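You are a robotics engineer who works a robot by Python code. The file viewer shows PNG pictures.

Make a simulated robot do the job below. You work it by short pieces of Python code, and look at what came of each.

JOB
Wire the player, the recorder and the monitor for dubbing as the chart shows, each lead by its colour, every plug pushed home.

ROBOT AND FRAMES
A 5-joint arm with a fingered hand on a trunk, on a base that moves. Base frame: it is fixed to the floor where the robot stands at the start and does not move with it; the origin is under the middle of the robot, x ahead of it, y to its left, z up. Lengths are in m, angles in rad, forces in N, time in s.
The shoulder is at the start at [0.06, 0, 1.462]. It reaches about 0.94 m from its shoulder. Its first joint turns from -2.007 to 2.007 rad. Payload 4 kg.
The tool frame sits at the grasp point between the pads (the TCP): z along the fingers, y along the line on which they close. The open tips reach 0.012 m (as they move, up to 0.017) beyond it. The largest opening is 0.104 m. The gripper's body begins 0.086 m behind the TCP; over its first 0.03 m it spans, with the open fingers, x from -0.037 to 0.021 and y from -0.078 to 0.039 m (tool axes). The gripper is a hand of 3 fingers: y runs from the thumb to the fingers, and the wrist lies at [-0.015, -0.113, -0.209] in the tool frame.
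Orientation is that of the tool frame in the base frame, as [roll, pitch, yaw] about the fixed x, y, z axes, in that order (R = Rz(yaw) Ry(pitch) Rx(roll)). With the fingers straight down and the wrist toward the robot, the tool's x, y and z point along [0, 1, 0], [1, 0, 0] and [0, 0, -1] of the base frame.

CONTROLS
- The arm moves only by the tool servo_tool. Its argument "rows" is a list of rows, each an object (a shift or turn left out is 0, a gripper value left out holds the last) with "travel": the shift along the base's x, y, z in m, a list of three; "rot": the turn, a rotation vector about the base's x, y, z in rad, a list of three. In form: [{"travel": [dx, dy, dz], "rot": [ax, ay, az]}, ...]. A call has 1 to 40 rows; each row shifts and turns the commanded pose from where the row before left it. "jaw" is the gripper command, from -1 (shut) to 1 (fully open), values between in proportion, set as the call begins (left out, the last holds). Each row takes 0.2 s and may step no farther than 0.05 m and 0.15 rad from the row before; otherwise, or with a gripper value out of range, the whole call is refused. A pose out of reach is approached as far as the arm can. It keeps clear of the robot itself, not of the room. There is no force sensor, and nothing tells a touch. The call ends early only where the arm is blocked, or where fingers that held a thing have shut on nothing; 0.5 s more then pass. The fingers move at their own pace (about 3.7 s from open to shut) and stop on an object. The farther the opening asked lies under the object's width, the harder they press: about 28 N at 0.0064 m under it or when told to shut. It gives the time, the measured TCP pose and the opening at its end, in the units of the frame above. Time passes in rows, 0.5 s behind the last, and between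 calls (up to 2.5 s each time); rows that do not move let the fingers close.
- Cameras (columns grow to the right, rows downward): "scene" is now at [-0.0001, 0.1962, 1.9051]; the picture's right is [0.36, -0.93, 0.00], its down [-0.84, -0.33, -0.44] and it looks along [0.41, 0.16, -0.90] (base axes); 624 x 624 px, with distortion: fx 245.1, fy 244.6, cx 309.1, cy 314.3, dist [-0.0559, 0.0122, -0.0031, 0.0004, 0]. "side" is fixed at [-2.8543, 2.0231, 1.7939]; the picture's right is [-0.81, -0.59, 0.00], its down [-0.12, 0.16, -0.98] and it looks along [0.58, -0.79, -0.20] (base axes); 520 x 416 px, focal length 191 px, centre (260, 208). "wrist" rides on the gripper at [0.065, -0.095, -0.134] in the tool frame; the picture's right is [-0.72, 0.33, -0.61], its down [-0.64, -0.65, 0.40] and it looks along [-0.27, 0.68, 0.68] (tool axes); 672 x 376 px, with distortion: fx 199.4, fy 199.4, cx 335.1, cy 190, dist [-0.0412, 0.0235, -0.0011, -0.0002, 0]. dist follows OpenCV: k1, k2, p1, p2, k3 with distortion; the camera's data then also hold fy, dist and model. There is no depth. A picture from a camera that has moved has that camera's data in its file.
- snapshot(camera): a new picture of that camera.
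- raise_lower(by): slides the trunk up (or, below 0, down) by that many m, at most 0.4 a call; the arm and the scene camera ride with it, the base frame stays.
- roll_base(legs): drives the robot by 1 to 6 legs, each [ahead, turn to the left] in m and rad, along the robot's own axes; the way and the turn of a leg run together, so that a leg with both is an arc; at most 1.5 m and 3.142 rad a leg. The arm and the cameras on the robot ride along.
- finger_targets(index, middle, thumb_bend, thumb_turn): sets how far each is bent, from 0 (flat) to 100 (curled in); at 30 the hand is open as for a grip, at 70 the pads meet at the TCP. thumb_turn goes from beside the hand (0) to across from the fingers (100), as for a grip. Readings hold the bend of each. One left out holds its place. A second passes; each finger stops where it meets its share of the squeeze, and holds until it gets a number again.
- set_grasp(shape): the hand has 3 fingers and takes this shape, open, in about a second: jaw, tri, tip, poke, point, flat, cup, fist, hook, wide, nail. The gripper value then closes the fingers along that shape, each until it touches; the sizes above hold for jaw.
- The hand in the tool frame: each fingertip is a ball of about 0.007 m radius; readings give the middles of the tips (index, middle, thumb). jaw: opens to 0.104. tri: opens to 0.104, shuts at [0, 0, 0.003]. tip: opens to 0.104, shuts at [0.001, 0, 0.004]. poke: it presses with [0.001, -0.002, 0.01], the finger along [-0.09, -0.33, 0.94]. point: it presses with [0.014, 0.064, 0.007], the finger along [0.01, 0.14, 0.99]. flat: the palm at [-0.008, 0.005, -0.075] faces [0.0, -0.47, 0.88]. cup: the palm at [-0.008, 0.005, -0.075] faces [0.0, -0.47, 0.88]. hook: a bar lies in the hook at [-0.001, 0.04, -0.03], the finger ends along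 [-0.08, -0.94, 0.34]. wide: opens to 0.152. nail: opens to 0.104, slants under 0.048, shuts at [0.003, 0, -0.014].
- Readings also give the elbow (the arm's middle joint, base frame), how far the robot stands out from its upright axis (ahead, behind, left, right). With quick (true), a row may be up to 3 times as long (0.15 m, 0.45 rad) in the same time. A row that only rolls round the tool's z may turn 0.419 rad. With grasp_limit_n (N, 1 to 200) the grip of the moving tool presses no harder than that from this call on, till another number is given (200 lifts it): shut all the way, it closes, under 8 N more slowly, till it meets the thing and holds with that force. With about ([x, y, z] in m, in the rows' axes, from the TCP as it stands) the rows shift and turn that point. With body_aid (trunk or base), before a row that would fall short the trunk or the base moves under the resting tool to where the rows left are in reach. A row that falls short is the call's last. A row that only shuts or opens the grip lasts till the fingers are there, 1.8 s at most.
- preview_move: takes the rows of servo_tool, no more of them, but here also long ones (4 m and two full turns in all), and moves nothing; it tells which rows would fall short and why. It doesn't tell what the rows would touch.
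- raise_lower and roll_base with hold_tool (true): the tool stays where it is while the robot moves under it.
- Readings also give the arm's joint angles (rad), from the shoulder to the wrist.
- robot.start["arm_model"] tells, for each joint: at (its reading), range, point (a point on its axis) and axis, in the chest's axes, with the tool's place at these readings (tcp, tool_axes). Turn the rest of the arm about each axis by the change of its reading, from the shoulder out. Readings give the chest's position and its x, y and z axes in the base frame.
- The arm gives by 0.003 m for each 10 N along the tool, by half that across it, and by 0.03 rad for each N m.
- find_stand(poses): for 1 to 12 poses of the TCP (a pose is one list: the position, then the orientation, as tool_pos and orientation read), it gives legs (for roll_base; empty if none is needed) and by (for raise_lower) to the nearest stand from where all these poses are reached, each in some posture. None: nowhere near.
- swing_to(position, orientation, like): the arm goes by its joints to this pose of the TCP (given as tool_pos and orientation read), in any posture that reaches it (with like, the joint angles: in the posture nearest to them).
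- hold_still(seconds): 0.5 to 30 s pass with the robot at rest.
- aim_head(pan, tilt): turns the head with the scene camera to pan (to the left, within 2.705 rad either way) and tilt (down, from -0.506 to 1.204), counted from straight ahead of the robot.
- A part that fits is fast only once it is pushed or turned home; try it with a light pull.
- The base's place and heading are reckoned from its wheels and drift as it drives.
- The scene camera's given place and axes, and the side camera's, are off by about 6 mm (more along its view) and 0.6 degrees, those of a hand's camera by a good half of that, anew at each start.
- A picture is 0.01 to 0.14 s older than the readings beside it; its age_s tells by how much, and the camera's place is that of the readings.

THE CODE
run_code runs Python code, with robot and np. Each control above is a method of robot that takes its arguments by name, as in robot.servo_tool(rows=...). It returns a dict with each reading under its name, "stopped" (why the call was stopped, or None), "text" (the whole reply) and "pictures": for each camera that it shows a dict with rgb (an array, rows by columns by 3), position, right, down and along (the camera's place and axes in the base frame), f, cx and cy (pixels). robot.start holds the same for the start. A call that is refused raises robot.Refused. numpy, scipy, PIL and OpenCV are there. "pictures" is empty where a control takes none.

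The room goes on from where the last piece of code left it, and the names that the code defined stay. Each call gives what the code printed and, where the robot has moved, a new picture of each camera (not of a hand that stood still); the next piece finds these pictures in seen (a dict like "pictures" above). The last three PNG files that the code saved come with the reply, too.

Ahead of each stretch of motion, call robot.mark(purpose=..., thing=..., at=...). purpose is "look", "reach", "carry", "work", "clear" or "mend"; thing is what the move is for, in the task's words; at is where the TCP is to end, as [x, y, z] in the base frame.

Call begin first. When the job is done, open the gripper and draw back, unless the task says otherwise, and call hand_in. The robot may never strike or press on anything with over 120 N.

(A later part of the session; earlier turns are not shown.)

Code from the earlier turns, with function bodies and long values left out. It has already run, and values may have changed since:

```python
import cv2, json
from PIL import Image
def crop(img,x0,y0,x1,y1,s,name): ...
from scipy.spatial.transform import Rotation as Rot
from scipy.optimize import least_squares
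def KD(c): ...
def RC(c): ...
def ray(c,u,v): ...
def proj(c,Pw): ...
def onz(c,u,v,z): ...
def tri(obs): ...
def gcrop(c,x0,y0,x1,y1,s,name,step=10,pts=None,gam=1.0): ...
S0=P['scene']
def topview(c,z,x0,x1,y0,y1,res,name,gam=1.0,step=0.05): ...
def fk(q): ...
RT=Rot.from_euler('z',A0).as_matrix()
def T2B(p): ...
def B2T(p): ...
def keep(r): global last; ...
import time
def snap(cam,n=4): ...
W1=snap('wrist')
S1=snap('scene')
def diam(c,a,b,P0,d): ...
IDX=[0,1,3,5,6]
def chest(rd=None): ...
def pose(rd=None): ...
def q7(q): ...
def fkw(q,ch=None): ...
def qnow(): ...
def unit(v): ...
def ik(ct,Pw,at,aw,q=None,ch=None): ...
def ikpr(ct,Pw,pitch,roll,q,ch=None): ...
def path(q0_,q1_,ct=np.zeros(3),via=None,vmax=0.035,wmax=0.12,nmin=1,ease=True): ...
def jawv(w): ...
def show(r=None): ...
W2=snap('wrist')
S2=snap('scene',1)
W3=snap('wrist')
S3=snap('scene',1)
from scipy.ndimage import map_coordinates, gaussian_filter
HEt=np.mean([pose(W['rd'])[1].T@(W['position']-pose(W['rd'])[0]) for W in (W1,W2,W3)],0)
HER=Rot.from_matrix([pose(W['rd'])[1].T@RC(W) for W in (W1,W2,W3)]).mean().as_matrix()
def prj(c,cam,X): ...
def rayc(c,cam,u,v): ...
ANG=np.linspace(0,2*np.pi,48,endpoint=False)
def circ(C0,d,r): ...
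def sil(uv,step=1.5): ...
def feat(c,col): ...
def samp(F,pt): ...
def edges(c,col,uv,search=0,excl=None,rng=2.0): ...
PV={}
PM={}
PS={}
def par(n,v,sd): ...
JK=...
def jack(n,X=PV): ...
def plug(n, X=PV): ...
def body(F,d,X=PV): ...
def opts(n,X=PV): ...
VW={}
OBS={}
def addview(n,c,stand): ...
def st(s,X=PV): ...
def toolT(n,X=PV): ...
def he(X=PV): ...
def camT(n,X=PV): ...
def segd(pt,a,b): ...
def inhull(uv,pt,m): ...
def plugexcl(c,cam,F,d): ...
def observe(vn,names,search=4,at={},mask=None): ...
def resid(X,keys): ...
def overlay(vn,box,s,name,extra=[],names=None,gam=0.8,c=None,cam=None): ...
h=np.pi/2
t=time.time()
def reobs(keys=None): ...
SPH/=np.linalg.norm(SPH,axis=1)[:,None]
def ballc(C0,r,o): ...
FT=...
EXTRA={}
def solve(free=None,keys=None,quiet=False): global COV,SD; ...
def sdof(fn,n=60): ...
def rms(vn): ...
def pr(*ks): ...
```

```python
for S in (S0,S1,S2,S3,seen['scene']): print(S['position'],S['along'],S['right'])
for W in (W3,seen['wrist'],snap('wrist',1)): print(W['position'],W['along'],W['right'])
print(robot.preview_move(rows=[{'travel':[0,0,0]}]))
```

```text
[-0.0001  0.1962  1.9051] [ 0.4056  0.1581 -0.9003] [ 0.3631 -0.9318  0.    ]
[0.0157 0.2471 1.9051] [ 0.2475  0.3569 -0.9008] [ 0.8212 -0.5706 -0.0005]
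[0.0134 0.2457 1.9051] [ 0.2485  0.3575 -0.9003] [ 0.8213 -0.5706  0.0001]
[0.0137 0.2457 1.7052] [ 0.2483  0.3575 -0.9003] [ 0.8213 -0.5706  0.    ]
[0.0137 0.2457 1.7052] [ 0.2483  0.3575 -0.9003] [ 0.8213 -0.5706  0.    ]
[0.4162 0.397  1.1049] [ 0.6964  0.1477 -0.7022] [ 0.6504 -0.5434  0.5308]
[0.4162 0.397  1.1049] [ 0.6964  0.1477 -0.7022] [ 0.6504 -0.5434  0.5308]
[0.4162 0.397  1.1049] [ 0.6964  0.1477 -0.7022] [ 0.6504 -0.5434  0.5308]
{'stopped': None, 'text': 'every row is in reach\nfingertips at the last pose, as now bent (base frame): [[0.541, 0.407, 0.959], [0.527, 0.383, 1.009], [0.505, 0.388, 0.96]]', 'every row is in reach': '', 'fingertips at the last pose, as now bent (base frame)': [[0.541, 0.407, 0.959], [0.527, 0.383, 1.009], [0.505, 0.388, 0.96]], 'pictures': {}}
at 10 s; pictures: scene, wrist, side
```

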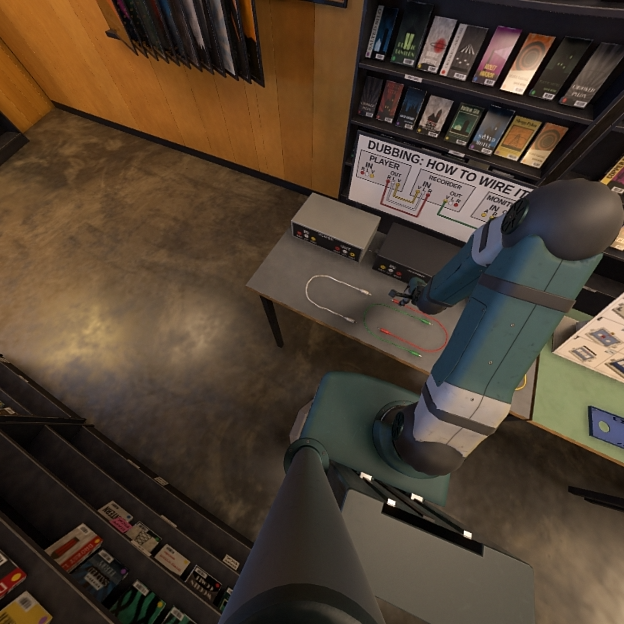

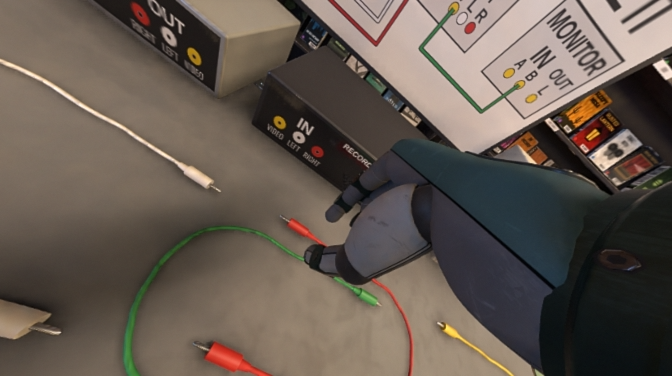

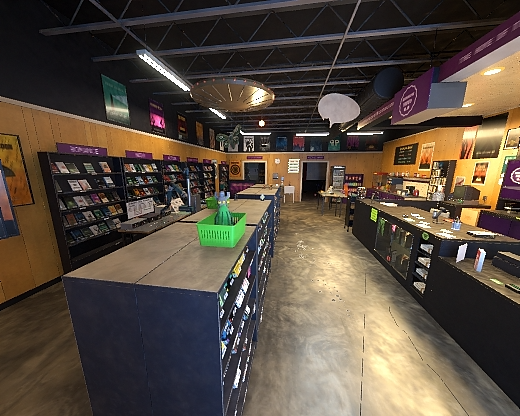

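```python
def toolc(c):
    R=RC(c)@HER.T;return c['position']-R@HEt,R
def addview(n,c,stand):
    VW[n]=c;c['stand']=stand;c['pR']=toolc(c);par('v'+n,np.zeros(6),[.0003]*3+[.0007]*3)
for n,c in (('1',W1),('2',W2),('3',W3)): addview(n,c,1)
PS['v1']*=3
solve(quiet=True);pr('he','zt','zj','v1','v2','v3','Rf','rec')
STAND=1
def toB(p=None,d=None):
    t,M=st(STAND)
    return M.T@(np.asarray(p)-t) if p is not None else M.T@np.asarray(d)
def cur():
    return toolc(robot.snapshot(camera='wrist')['pictures']['wrist'])
def curT():
    p,R=cur();t,M=st(STAND);return t+M@p,M@R
def qof(p,R):
    def f(q):
        a,B,_=fkw(q);return np.r_[a-p,0.02*Rot.from_matrix(B@R.T).as_rotvec()]
    return least_squares(f,qnow(),xtol=1e-12,ftol=1e-12,gtol=1e-12).x
def plan(wps,q=None):
    """wps: dicts ct,P,at,aw in table frame (+path options)"""
    q=qof(*cur()) if q is None else q;rows=[];Q=[q]
    for w in wps:
        w=dict(w);c_=np.asarray(w.pop('ct'),float);seed=w.pop('seed',q)
        q1,e=ik(c_,toB(w.pop('P')),w.pop('at'),toB(d=w.pop('aw')),q=np.array(seed,float));assert e<2e-4,('ik',e,q1)
        if 'via' in w: w['via']=[toB(a) for a in w['via']]
        r_,qs=path(q,q1,c_,**w);rows+=r_;Q+=list(qs[1:]);q=q1
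    return rows,np.array(Q)
def run(rows,**k):
    r=keep(robot.servo_tool(rows=rows,**k));show()
    x=[l for l in r['text'].split('\n') if l.split(':')[0] not in robot.start and not l.startswith('joints allow')]
    if x: print('  >>',x)
    return r
NV=[3]
def look(n=4):
    NV[0]+=1;vn=str(NV[0]);addview(vn,snap('wrist',n),STAND);VW[vn]['S']=snap('scene',1);return vn
ez=np.array([0,0,1.]);eu=np.array([1.,0,0]);ev=np.array([0,1.,0]);TY=np.array([0,1.,0])
CT=np.array([0,0,0.0042])
F,d=plug('Rf');G=F-0.0215*d
rows,Q=plan([dict(ct=CT,P=G+[0,0,0.025],at=TY,aw=eu,via=[G+[0,0,0.07]],vmax=0.025)])
run(rows,jaw=jawv(0.022))
p,R=curT();print(p+R@CT-G,R[:,1])
vn=look();observe(vn,['pOV','rIV','rIL','rIR','Wf'],3)
overlay(vn,(120,0,480,376),3,'a.png',names=['pOV','rIV','rIL','rIR','Rf','Wf'])
```

```text
he [-0.0046  0.009   0.0058  0.0021 -0.0002 -0.0019] [0.0007 0.0008 0.0009 0.002  0.0011 0.0032]
zt [0.862] [0.0013]
zj [0.9009] [0.0012]
v1 [-0.0004  0.0003  0.      0.0018 -0.0001 -0.0002] [0.0007 0.0007 0.0007 0.0014 0.0018 0.0015]
v2 [ 0.0001 -0.0002  0.     -0.0003 -0.0002  0.0003] [0.0003 0.0003 0.0003 0.0006 0.0007 0.0006]
v3 [-0.0001  0.0001 -0.      0.0002  0.0001 -0.0002] [0.0003 0.0003 0.0003 0.0006 0.0007 0.0006]
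Rf [0.6923 0.1289 1.5381] [0.001  0.0006 0.0256]
rec [0.7966 0.0973 0.0132] [0.001  0.0006 0.0036]
t 10.9 stopped None TCP(T) [0.6908 0.1051 0.8953] ori [-3.138, -0.096, 2.054] w 0.0196 bend [60.0, 93.0, 62.0, 100.0] 
 tips [[0.0, 0.0182, 0.005], [-0.009, -0.0041, -0.0471], [0.0003, -0.0189, 0.003]] q [-0.017  0.885  2.114 -0.504  0.157] chest [0.1225, 0.084, 1.2625]
[ 0.0003 -0.0006  0.024 ] [ 1.      0.0034 -0.0045]
at 11 s; pictures: scene, wrist, side, a.png
```

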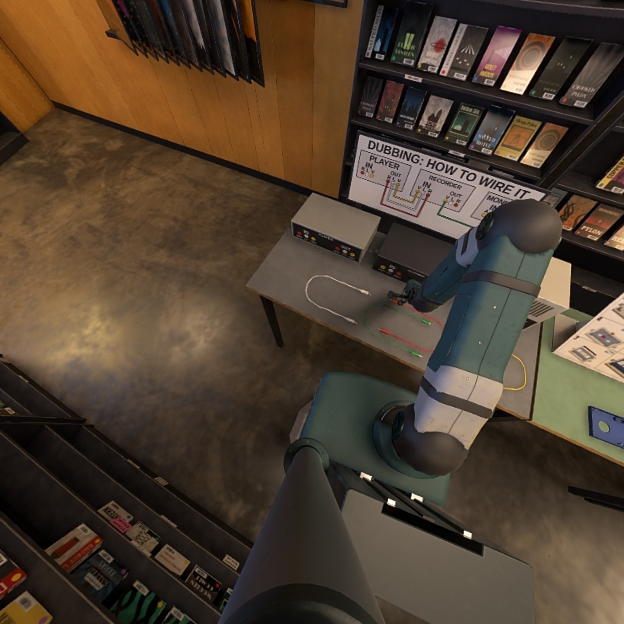

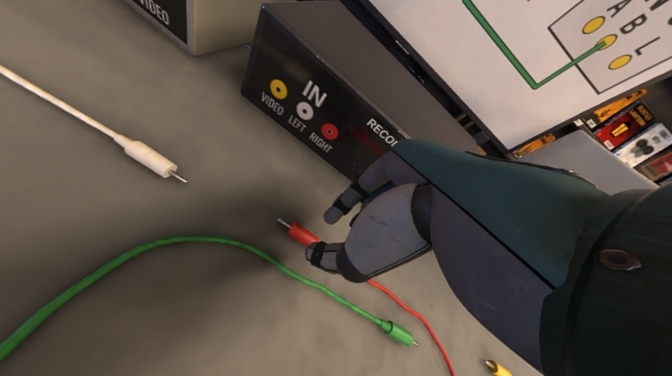

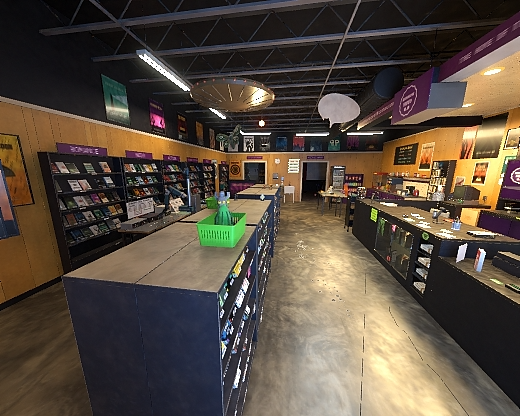

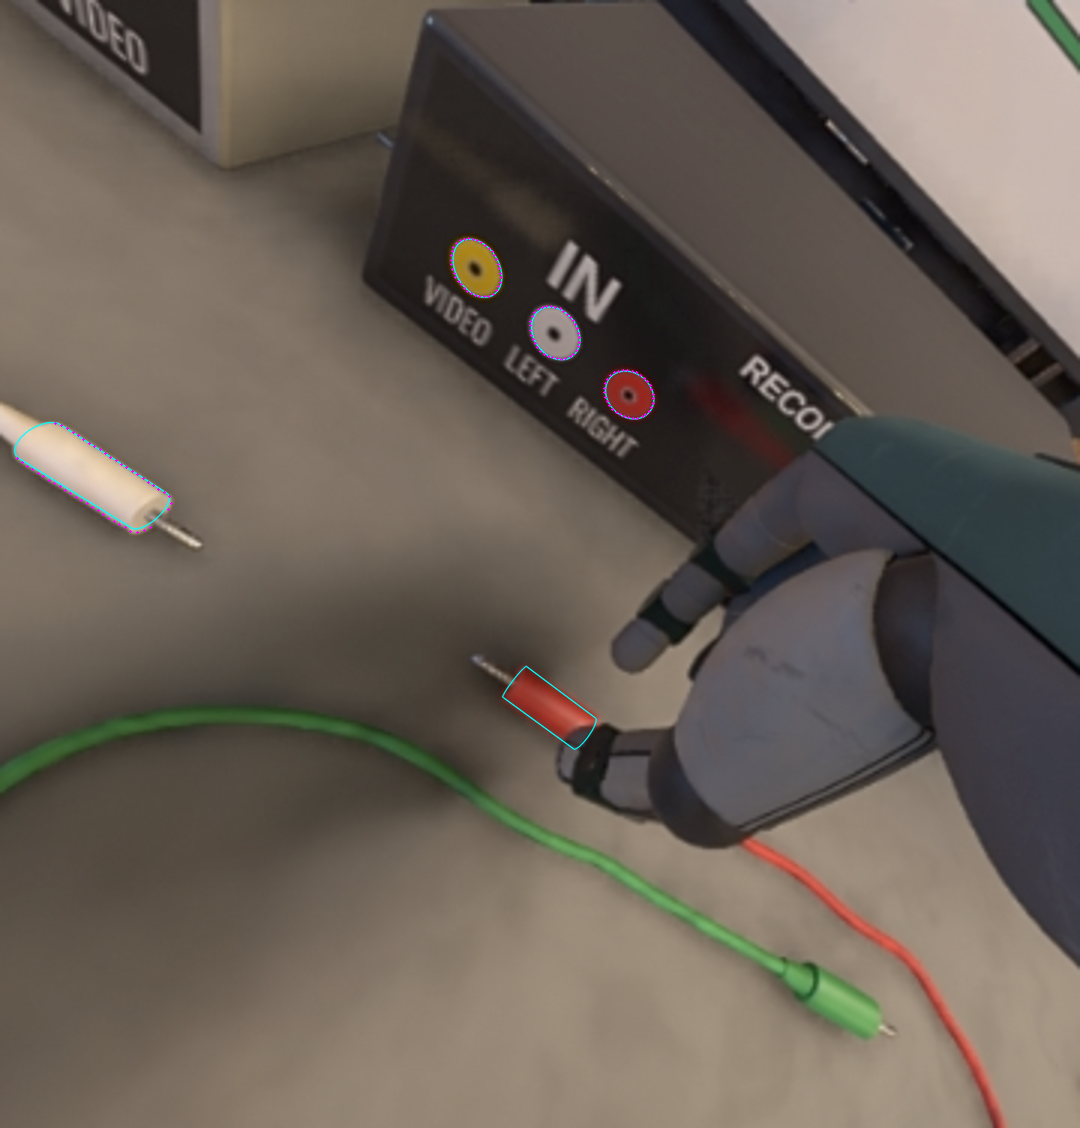

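```python
def fmask(c,m=1.5):
    ft=np.array(c['rd']['fingertips']);o=he()[0]
    A=prj(c,he(),np.vstack([ballc(ft[0],.0068,o),ballc(ft[0]+[.002,.008,-.03],.008,o)]));B=prj(c,he(),np.vstack([ballc(ft[2],.0082,o),ballc(ft[2]+[0,-.008,-.014],.0095,o),ballc(np.array([0,-.04,-.04]),.01,o)]))
    E=np.array([[346,236],[352,215],[372,196],[410,184],[440,240],[360,284],[336,262]],float)
    return lambda pt:inhull(A,pt,m)|inhull(B,pt,m)|inhull(E,pt,m)
observe(vn,['Rf','Gf'],1,mask=fmask(VW[vn]));solve(quiet=True);rms(vn);pr('he','zt','zj','Rf','rec','Rb','Lb','v4')
F,d=plug('Rf');G=F-0.0215*d;G[2]=PV['zt'][0]+0.0073
rows,Q=plan([dict(ct=CT,P=G,at=TY,aw=eu,vmax=0.008)])
run(rows)
p,R=curT();print(p+R@CT-G,R[:,1])
vn=look();observe(vn,['rIV','rIL','rIR','Wf','Rf'],2,mask=fmask(VW[vn]));rms(vn)
overlay(vn,(280,180,370,280),10,'a.png')
```

```text
rIV:0.07(37) rIL:0.08(35) rIR:0.07(33) Wf:0.24(49) Rf:0.37(39) Gf:0.25(42)
he [-0.0047  0.0091  0.0058  0.002   0.0004 -0.0017] [0.0006 0.0007 0.0009 0.0016 0.001  0.0029]
zt [0.8618] [0.0011]
zj [0.9009] [0.0011]
Rf [0.6922 0.1289 1.5499] [0.0008 0.0005 0.0129]
rec [0.7966 0.0973 0.0142] [0.0009 0.0006 0.0034]
Rb [0.0058] [0.0002]
Lb [0.0268] [0.0005]
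v4 [-0.      0.0001 -0.      0.0005 -0.     -0.0011] [0.0002 0.0002 0.0003 0.0007 0.0007 0.0006]
t 12.0 stopped None TCP(T) [0.6886 0.1063 0.8729] ori [3.14, -0.102, 2.048] w 0.0196 bend [60.0, 93.0, 62.0, 100.0] 
 tips [[0.0, 0.0182, 0.005], [-0.009, -0.0041, -0.0471], [0.0003, -0.0189, 0.003]] q [-0.019  0.949  2.089 -0.552  0.168] chest [0.1224, 0.0838, 1.2624]
[-0.0017  0.0005  0.0007] [ 1.     -0.0018  0.0008]
rIV:0.65(41) rIL:0.66(38) rIR:0.71(36) Wf:1.25(49) Rf:1.27(49)
at 12 s; pictures: scene, wrist, side, a.png
```

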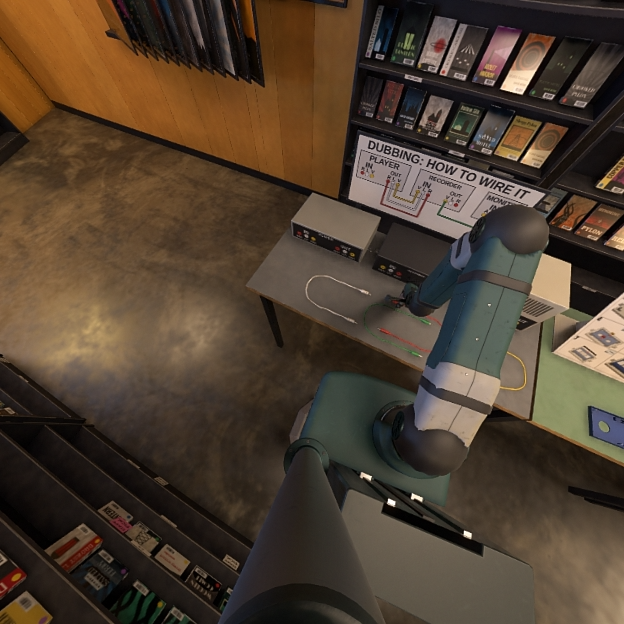

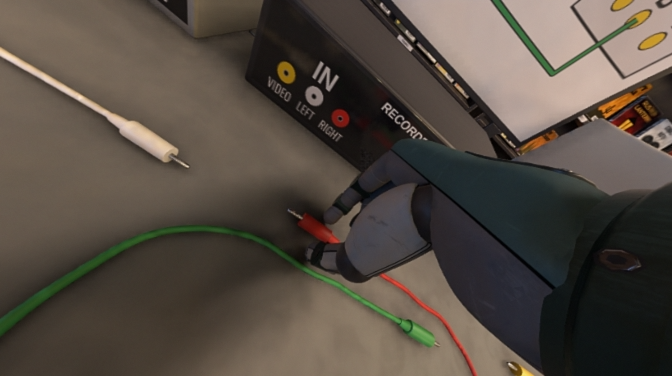

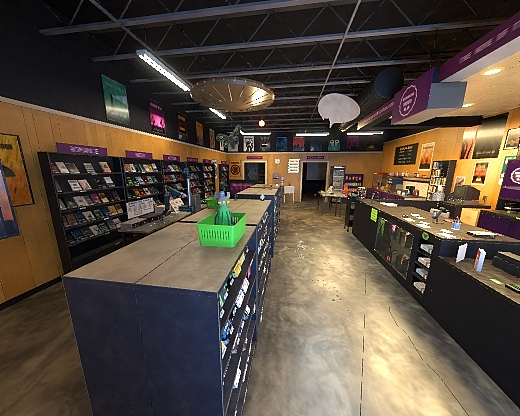

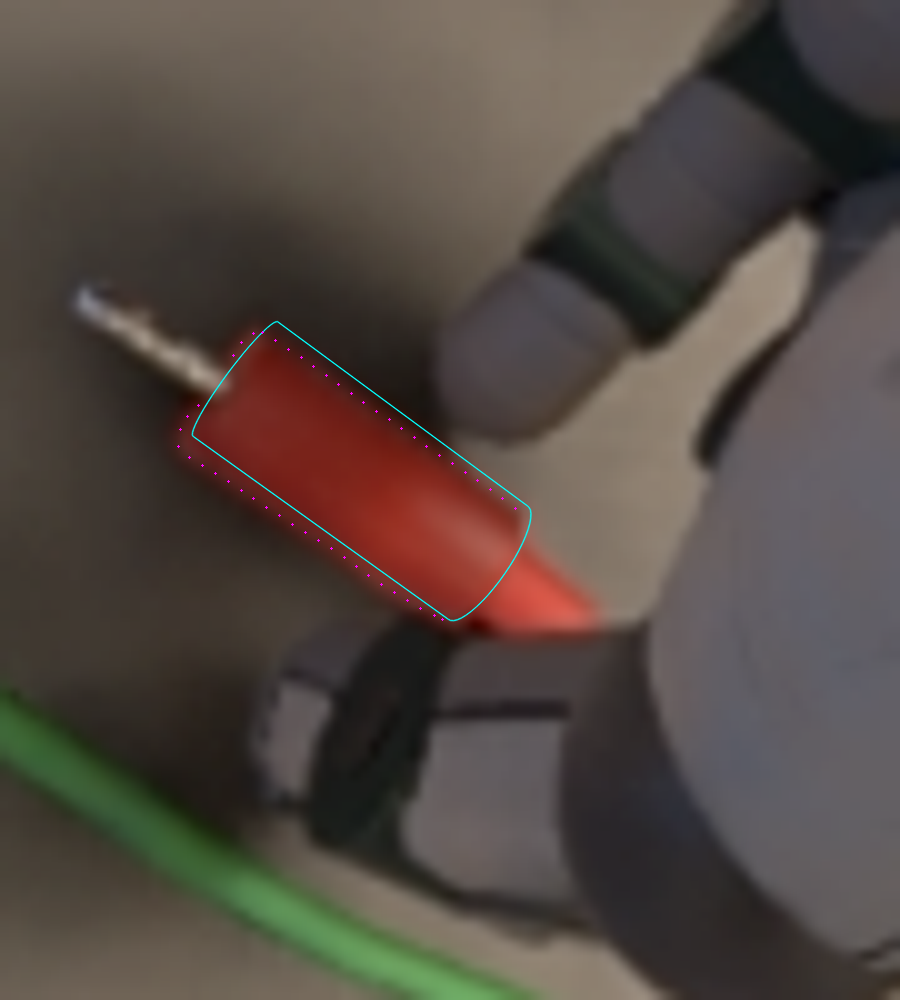

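```python
print(VW[vn]['position'],seen['wrist']['position'],robot.snapshot(camera='wrist')['pictures']['wrist']['position'])
print(VW[vn]['along'],seen['wrist']['along'])
print([ (k,VW[k]['S']['position']) for k in ('4','5')])
observe(vn,['Gf'],2)
vn2=look();observe(vn2,['rIV','rIL','rIR','Wf','Rf','Gf'],2,mask=fmask(VW[vn2]));rms(vn2)
for k in VW: PS['v'+k]=np.array([.001]*3+[.002]*3)
solve(quiet=True);rms(vn);pr('he','zt','zj','Rf','rec',*['v'+k for k in VW])
for k in VW:
    p,R=toolT(k);a,B=pose(VW[k]['rd']);a2,B2,_=fkw(np.array(VW[k]['rd']['joint angles'])[IDX],chest(VW[k]['rd']))
    print(k,p+R@CT,'reading-fit',B2T(a)-p,Rot.from_matrix(RT.T@B@R.T).as_rotvec(),'fk-fit',B2T(a2)-p,Rot.from_matrix(RT.T@B2@R.T).as_rotvec())
print(G)
```

```text
[0.4533 0.4155 1.014 ] [0.4533 0.4155 1.014 ] [0.4533 0.4155 1.014 ]
[ 0.6987  0.1408 -0.7014] [ 0.6987  0.1408 -0.7014]
[('4', array([0.0136, 0.2459, 1.7052])), ('5', array([0.0135, 0.2457, 1.7052]))]
rIV:0.65(41) rIL:0.66(38) rIR:0.70(36) Wf:1.25(49) Rf:1.28(49) Gf:1.28(47)
rIV:0.05(41) rIL:0.10(38) rIR:0.06(36) Wf:0.11(49) Rf:0.31(49) Gf:0.19(47)
he [-0.0047  0.0093  0.0056  0.004  -0.0005 -0.0027] [0.0007 0.0008 0.0009 0.0025 0.0013 0.0032]
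zt [0.861] [0.0013]
zj [0.9003] [0.0013]
Rf [0.6921 0.1293 1.5492] [0.001  0.0007 0.0069]
rec [0.7965 0.0973 0.0156] [0.0013 0.0007 0.0038]
v1 [-0.0007  0.0003  0.0002  0.001  -0.0006 -0.0001] [0.0008 0.0008 0.0008 0.0015 0.0017 0.0015]
v2 [ 0.0003 -0.0003 -0.0002 -0.0002 -0.0004  0.0016] [0.0007 0.0006 0.0008 0.0013 0.0018 0.0011]
v3 [-0.0001  0.     -0.0002  0.0005  0.0006  0.0011] [0.0005 0.0005 0.0005 0.0012 0.0017 0.0011]
v4 [-0.0002  0.0003 -0.0005  0.0012  0.0001 -0.0023] [0.0005 0.0005 0.0005 0.0015 0.0017 0.0011]
v5 [ 0.0004 -0.0001  0.0003 -0.0012 -0.0001  0.0002] [0.0005 0.0005 0.0005 0.0014 0.0016 0.0011]
v6 [ 0.0004 -0.0001  0.0003 -0.0012 -0.0001  0.0001] [0.0005 0.0005 0.0005 0.0014 0.0016 0.0011]
1 [ 0.4746 -0.0879  1.0176] reading-fit [ 0.001  -0.0002  0.0003] [-0.002   0.     -0.0006] fk-fit [-0.0009  0.0007  0.0006] [-0.0017 -0.0007  0.0012]
2 [0.6484 0.1087 1.1584] reading-fit [-0.0009  0.0002  0.0003] [-0.     -0.0001 -0.0024] fk-fit [-0.0001  0.0004  0.    ] [ 0.0004 -0.0011 -0.0012]
3 [0.6488 0.1101 0.9601] reading-fit [ 0.0003 -0.0001 -0.0003] [0.0007 0.0008 0.    ] fk-fit [-0.0007  0.0015 -0.0001] [ 0.0009  0.001  -0.0016]
4 [0.6916 0.1071 0.8912] reading-fit [-0.0008 -0.0016 -0.0001] [ 0.0005 -0.001   0.0007] fk-fit [-0.0015 -0.     -0.0001] [-0.0013  0.0008  0.0009]
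5 [0.6905 0.1078 0.8701] reading-fit [-0.0018 -0.001  -0.0013] [ 0.0005 -0.0007 -0.003 ] fk-fit [-0.0009  0.0004  0.0003] [ 0.0005 -0.0019 -0.0031]
6 [0.6905 0.1078 0.8701] reading-fit [-0.0018 -0.0011 -0.0013] [ 0.0005 -0.0007 -0.003 ] fk-fit [-0.0009  0.0004  0.0003] [ 0.0005 -0.0019 -0.003 ]
[0.6918 0.1074 0.8691]
at 12 s; pictures: none, as the robot has not moved
```

```python
for k in [k for k in OBS if k[0]=='6']: del OBS[k]
del VW['6'],PV['v6']
def addview(n,c,stand):
    VW[n]=c;c['stand']=stand;c['pR']=toolc(c);par('v'+n,np.zeros(6),[.0006]*3+[.0016]*3)
for k in VW: PS['v'+k]=np.array([.0006]*3+[.0016]*3)
Z0={'travel':[0,0,0]}
G[2]=0.8684
rows,Q=plan([dict(ct=CT,P=G,at=TY,aw=eu,vmax=0.008)])
run(rows+[Z0]*4,jaw=-1,grasp_limit_n=6)
p,R=curT();print(p+R@CT-G,R[:,1])
vn=look();observe(vn,['rIV','rIL','rIR','Wf','Gf'],2,mask=fmask(VW[vn]));rms(vn)
def loc(vn): solve(['v'+vn],[k for k in OBS if k[0]==vn],quiet=True);rms(vn);print('corr',PV['v'+vn])
loc(vn)
overlay(vn,(280,180,370,280),10,'a.png',names=['Rf'])
```

```text
t 13.5 stopped None TCP(T) [0.6913 0.1067 0.8724] ori [3.14, -0.102, 2.048] w 0.0082 bend [68.0, 96.0, 66.0, 100.0] 
 tips [[0.0008, 0.009, 0.0045], [-0.0091, -0.0043, -0.0526], [0.0006, -0.0121, 0.003]] q [-0.019  0.956  2.08  -0.548  0.168] chest [0.1223, 0.0838, 1.2624]
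[ 0.0004  0.0012 -0.0003] [ 1.     -0.0028  0.001 ]
rIV:0.74(41) rIL:0.71(39) rIR:0.69(37) Wf:0.90(49) Gf:0.99(47)
rIV:0.06(41) rIL:0.09(39) rIR:0.08(37) Wf:0.29(49) Gf:0.22(47)
corr [ 0.0005 -0.0009  0.0005 -0.0014 -0.0007  0.0006]
at 13 s; pictures: scene, wrist, side, a.png
```

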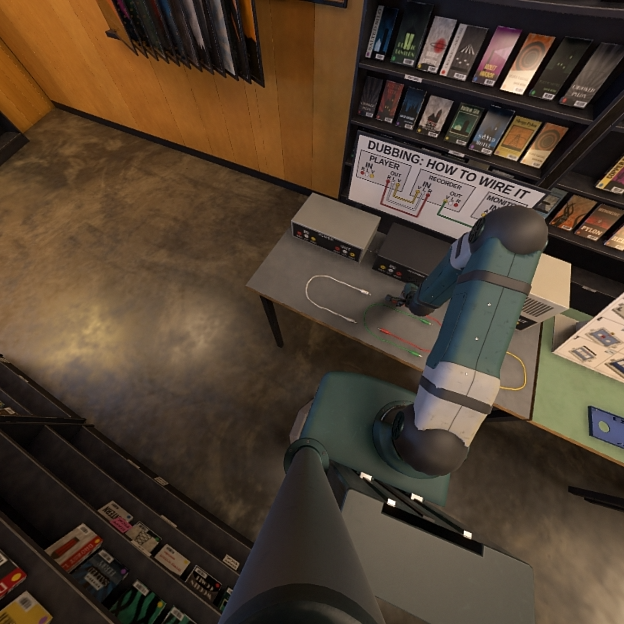

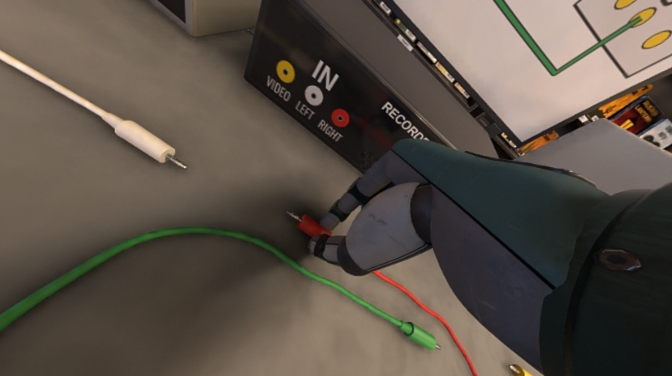

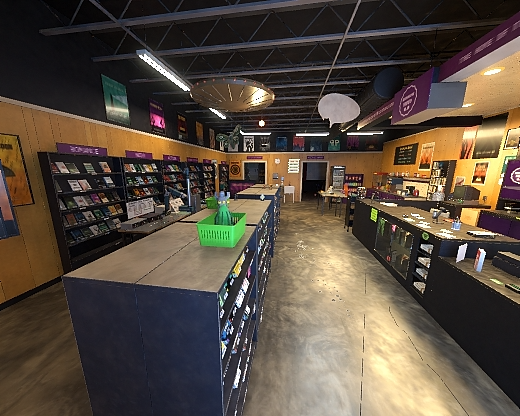

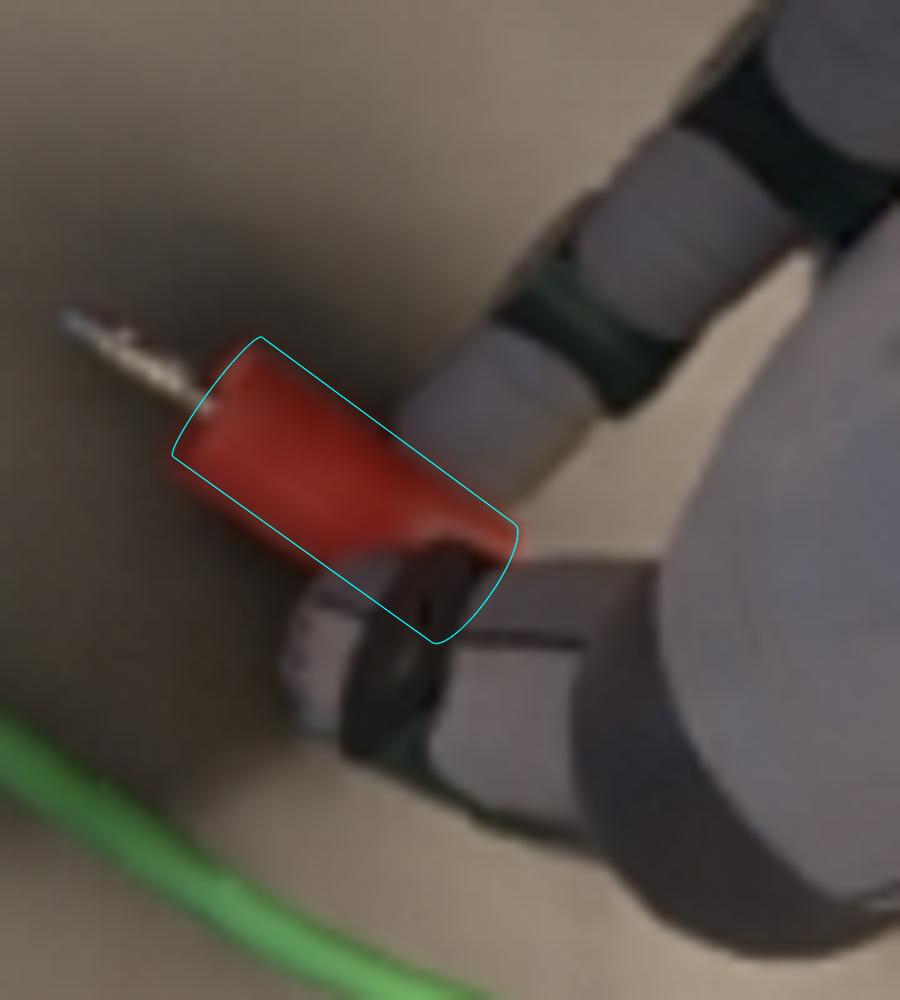

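```python
par('Rfg',PV['Rf'],[.003,.003,.1])
for i in range(2):
    observe(vn,['Rfg'],1-i,mask=fmask(VW[vn]));solve(['Rfg'],[(vn,'Rfg')],quiet=True)
rms(vn);pr('Rf','Rfg')
p,R=toolT(vn);F,d=plug('Rfg');HF,HD=R.T@(F-p),R.T@d;print('in hand',HF,HD,HF-HD*HF[0]/HD[0])
vg=vn
J,nj=jack('rIR')
robot.mark(purpose='carry',thing='red lead, plug for recorder IN RIGHT',at=toB(J-0.022*nj).tolist())
rows,Q=plan([dict(ct=CT,P=G+[0.002,0.002,0.03],at=TY,aw=eu,vmax=0.009)])
run([Z0]+rows,jaw=-1,grasp_limit_n=20)
vn=look();observe(vn,['rIV','rIL','rIR','Wf','Gf'],2,mask=fmask(VW[vn]));loc(vn)
LP=0.0125
def pmodel(F,d):
    L=PV['Lb'][0]
    return [body(F,d),np.vstack([circ(F,d,.0015),circ(F+LP*d,d,.0015)]),np.vstack([circ(F-L*d,d,.0039),circ(F-(L+.0105)*d,d,.0026)])]
def handview(vn,F,d,name,box=(275,180,365,280),s=10,extra=[]):
    overlay('x',box,s,name,extra=pmodel(F,d)+extra,names=[],c=VW[vn],cam=he())
handview(vg,HF,HD,'a.png');handview(vn,HF,HD,'b.png')
```

```text
rIV:0.06(41) rIL:0.09(39) rIR:0.08(37) Wf:0.29(49) Gf:0.22(47) Rfg:0.35(27)
Rf [0.6921 0.1293 1.5492] None
Rfg [0.6912 0.1292 1.5498] [0.0003 0.0004 0.013 ]
in hand [ 0.0212 -0.0015  0.008 ] [0.9947 0.0188 0.1009] [ 0.     -0.0019  0.0058]
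t 15.1 stopped None TCP(T) [0.6939 0.1084 0.9019] ori [-3.136, -0.096, 2.055] w 0.0055 bend [70.0, 100.0, 67.0, 100.0] 
 tips [[0.0003, 0.0068, 0.0032], [-0.009, -0.0014, -0.0584], [0.0002, -0.0108, 0.0038]] q [-0.021  0.871  2.11  -0.487  0.161] chest [0.1224, 0.0839, 1.2624]
rIV:0.07(36) rIL:0.07(34) rIR:0.04(32) Wf:0.24(49) Gf:0.20(43)
corr [-0.0001  0.0011 -0.0005  0.0001 -0.0004  0.0009]
at 15 s; pictures: scene, wrist, side, a.png, b.png
```

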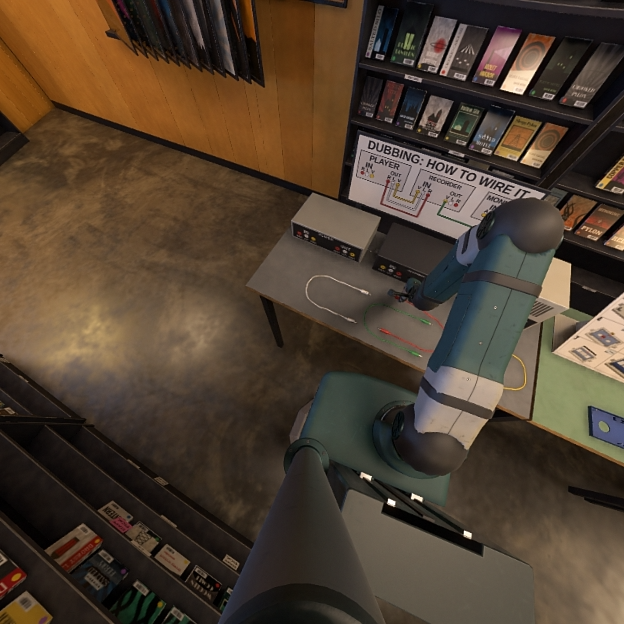

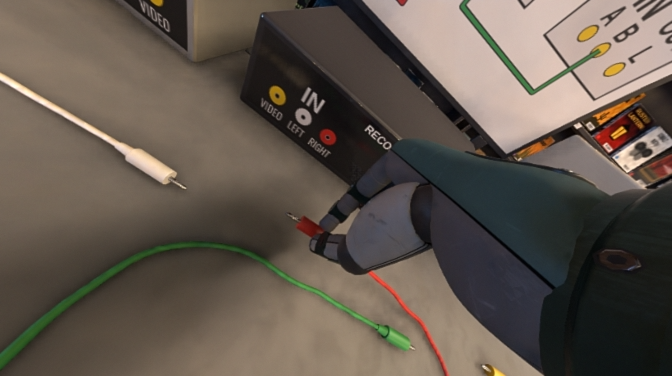

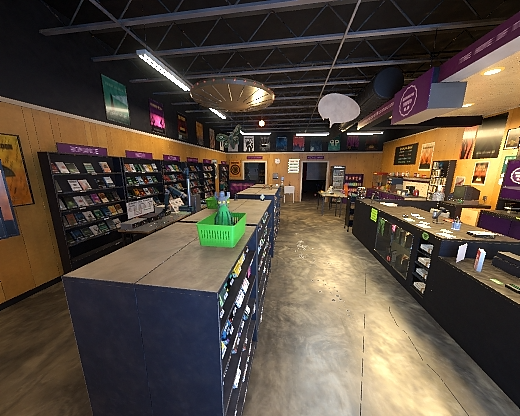

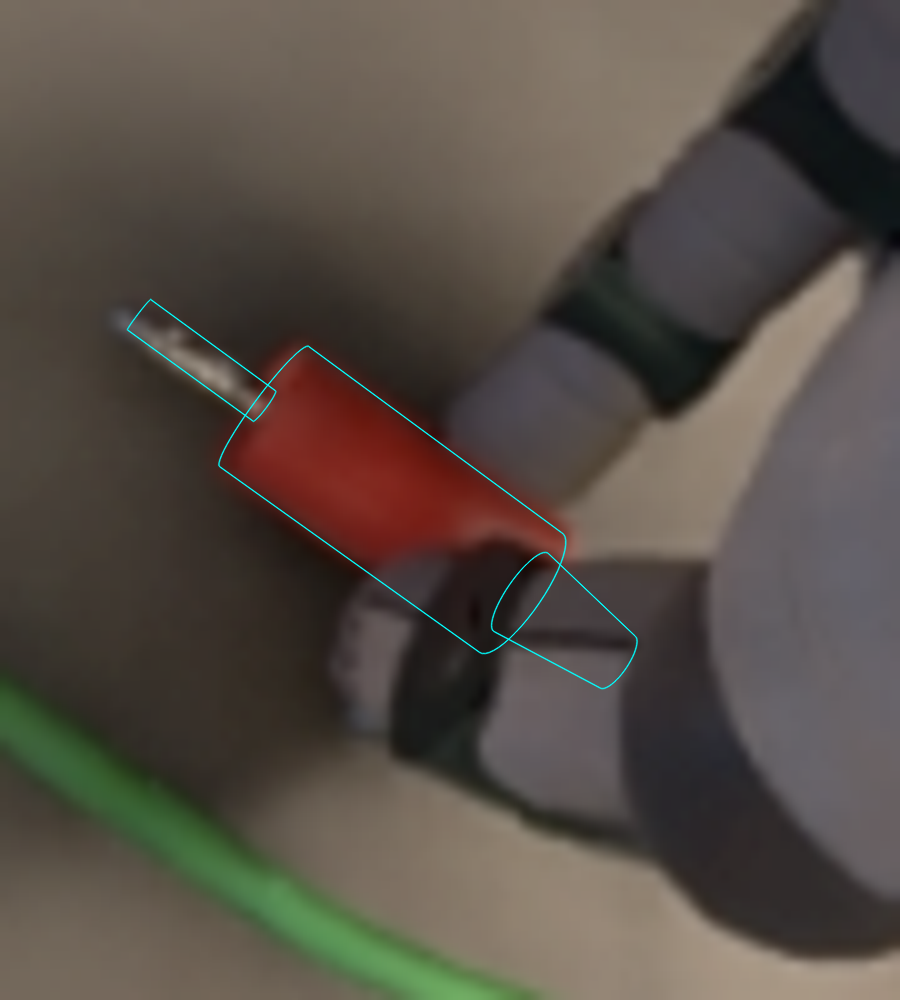

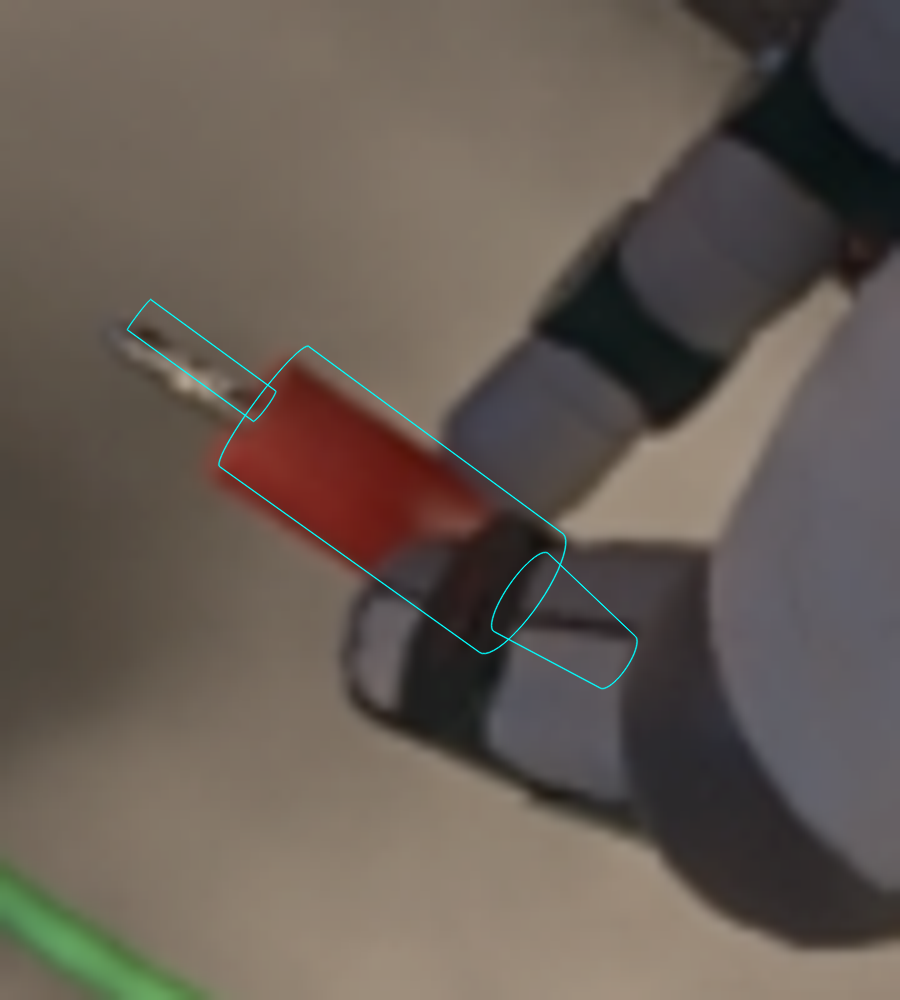

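```python
G[2]=0.8650;G[0]-=0.0005
robot.mark(purpose='mend',thing='red lead, far plug: deeper pinch',at=toB(G+[0,0,.004]).tolist())
rows,Q=plan([dict(ct=CT,P=G+[0,0,0.0075],at=TY,aw=eu,vmax=0.009)])
run(rows)
rows,Q=plan([dict(ct=CT,P=G,at=TY,aw=eu,vmax=0.003)])
run([Z0]+rows,jaw=jawv(0.021))
vn=look();observe(vn,['rIV','rIL','rIR','Wf','Gf'],2,mask=fmask(VW[vn]));loc(vn)
p,R=toolT(vn);print(p+R@CT-G,R[:,1])
overlay(vn,(280,180,370,280),10,'a.png',names=['Rf'])
```

```text
t 16.1 stopped None TCP(T) [0.691  0.1086 0.8767] ori [3.138, -0.099, 2.055] w 0.0055 bend [70.0, 100.0, 67.0, 100.0] 
 tips [[0.0003, 0.0068, 0.0032], [-0.009, -0.0014, -0.0584], [0.0002, -0.0108, 0.0038]] q [-0.021  0.944  2.087 -0.545  0.162] chest [0.1226, 0.084, 1.2624]
t 17.8 stopped None TCP(T) [0.6904 0.1072 0.8711] ori [3.139, -0.099, 2.052] w 0.0226 bend [62.0, 93.0, 61.0, 100.0] 
 tips [[0.0004, 0.0167, 0.0038], [-0.0082, -0.0037, -0.0474], [0.0011, -0.02, 0.0032]] q [-0.021  0.956  2.08  -0.553  0.161] chest [0.1223, 0.0838, 1.2625]
rIV:0.07(41) rIL:0.09(39) rIR:0.07(37) Wf:0.28(50) Gf:0.22(47)
corr [ 0.0008  0.0001  0.0012 -0.0011 -0.0011  0.002 ]
[0.0004 0.0007 0.0032] [1.     0.0036 0.0029]
at 18 s; pictures: scene, wrist, side, a.png
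```

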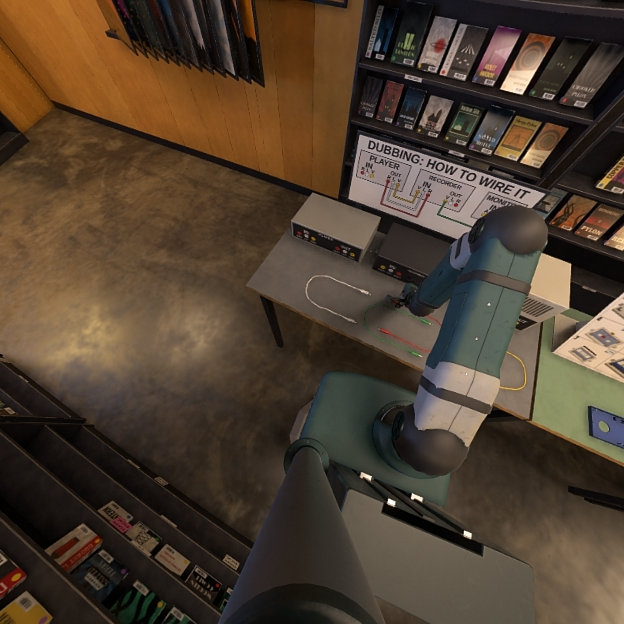

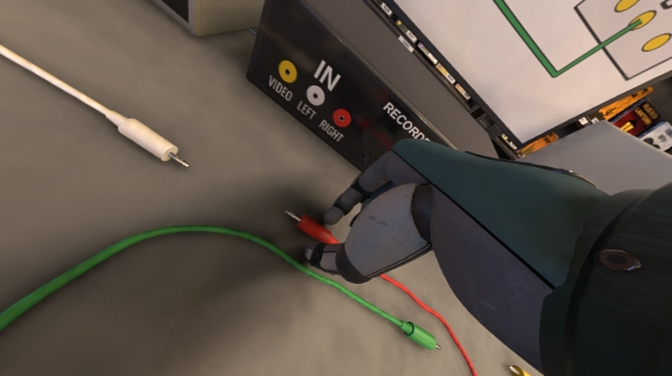

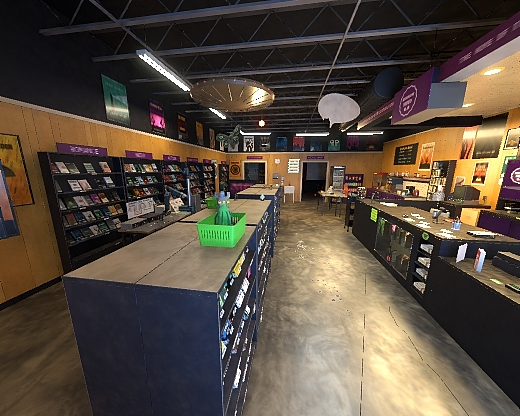

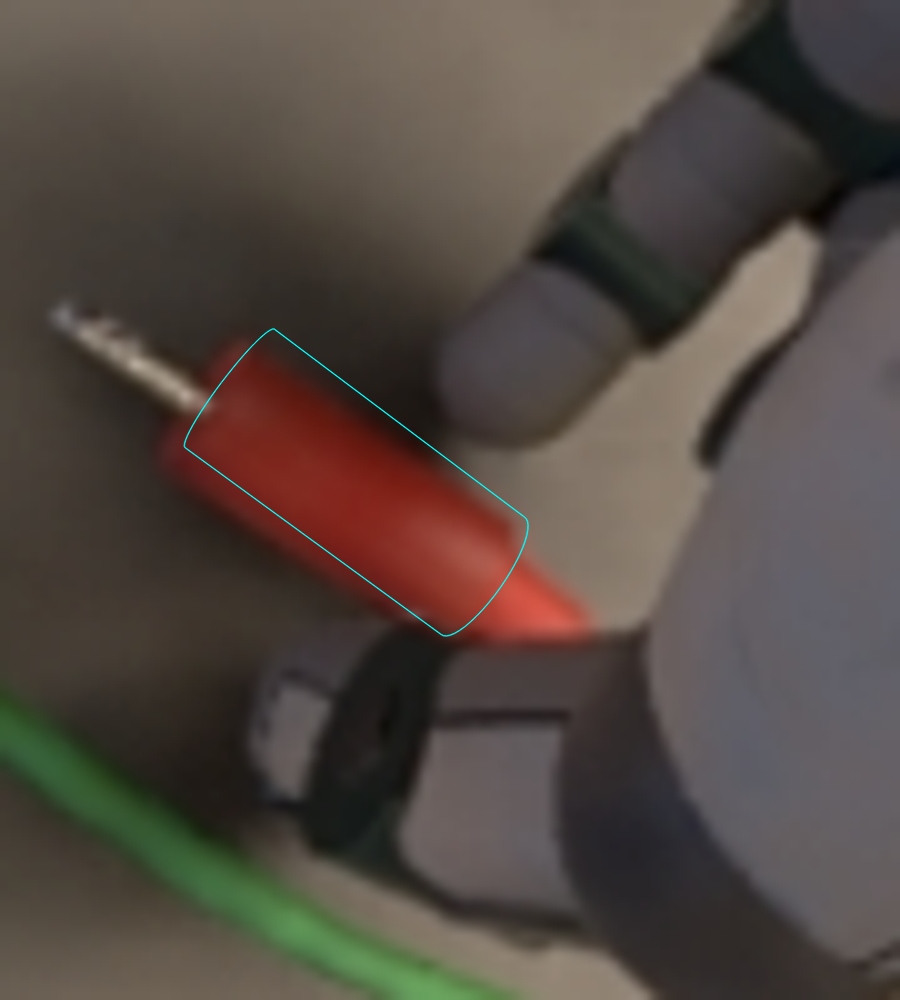

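```python
rows,Q=plan([dict(ct=CT,P=G+[0,0,0.028],at=TY,aw=eu,vmax=0.015)])
run(rows)
keep(robot.set_grasp(shape='nail'));show()
rows,Q=plan([dict(ct=CT,P=G+[0,0,0.018],at=TY,aw=eu,nmin=10,ease=False)])
run(rows,jaw=jawv(0.022))
vn=look();observe(vn,['rIV','rIL','rIR','Wf','Gf'],2,mask=fmask(VW[vn]));loc(vn)
p,R=toolT(vn);print(p+R@CT-G,R[:,1])
overlay('x',(275,160,405,300),8,'a.png',extra=[ballc(np.array(t),.007,he()[0]) for t in last['fingertips']],names=[],c=VW[vn],cam=he(),gam=0.6)
```

```text
t 18.6 stopped None TCP(T) [0.6906 0.1053 0.8974] ori [3.139, -0.098, 2.05] w 0.0221 bend [62.0, 93.0, 61.0, 100.0] 
 tips [[0.0004, 0.0167, 0.0038], [-0.0082, -0.0037, -0.0474], [0.0, -0.0173, 0.0029]] q [-0.016  0.88   2.121 -0.515  0.157] chest [0.1224, 0.0839, 1.2624]
t 19.5 stopped None TCP(T) [0.6902 0.1059 0.898 ] ori [3.139, -0.098, 2.05] w 0.0911 bend [32.0, 93.0, 35.0, 98.0] 
 tips [[-0.0004, 0.058, 0.001], [-0.0082, -0.0037, -0.0474], [-0.0001, -0.058, 0.0014]] q [-0.016  0.878  2.122 -0.513  0.157] chest [0.1224, 0.0839, 1.2624]
t 21.9 stopped None TCP(T) [0.6897 0.1088 0.8852] ori [3.142, -0.104, 2.049] w 0.0214 bend [72.0, 93.0, 50.0, 100.0] 
 tips [[0.0014, 0.0175, -0.0139], [-0.0102, -0.0029, -0.047], [0.0014, -0.0185, -0.0154]] q [-0.021  0.911  2.105 -0.529  0.169] chest [0.1224, 0.0839, 1.2624]
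rIV:0.06(38) rIL:0.07(36) rIR:0.05(34) Wf:0.29(50) Gf:0.20(46)
corr [ 0.0008  0.0007  0.0014 -0.0009 -0.0011  0.0019]
[-0.0002  0.0012  0.0182] [ 1.     -0.0017  0.0004]
at 22 s; pictures: scene, wrist, side, a.png
```

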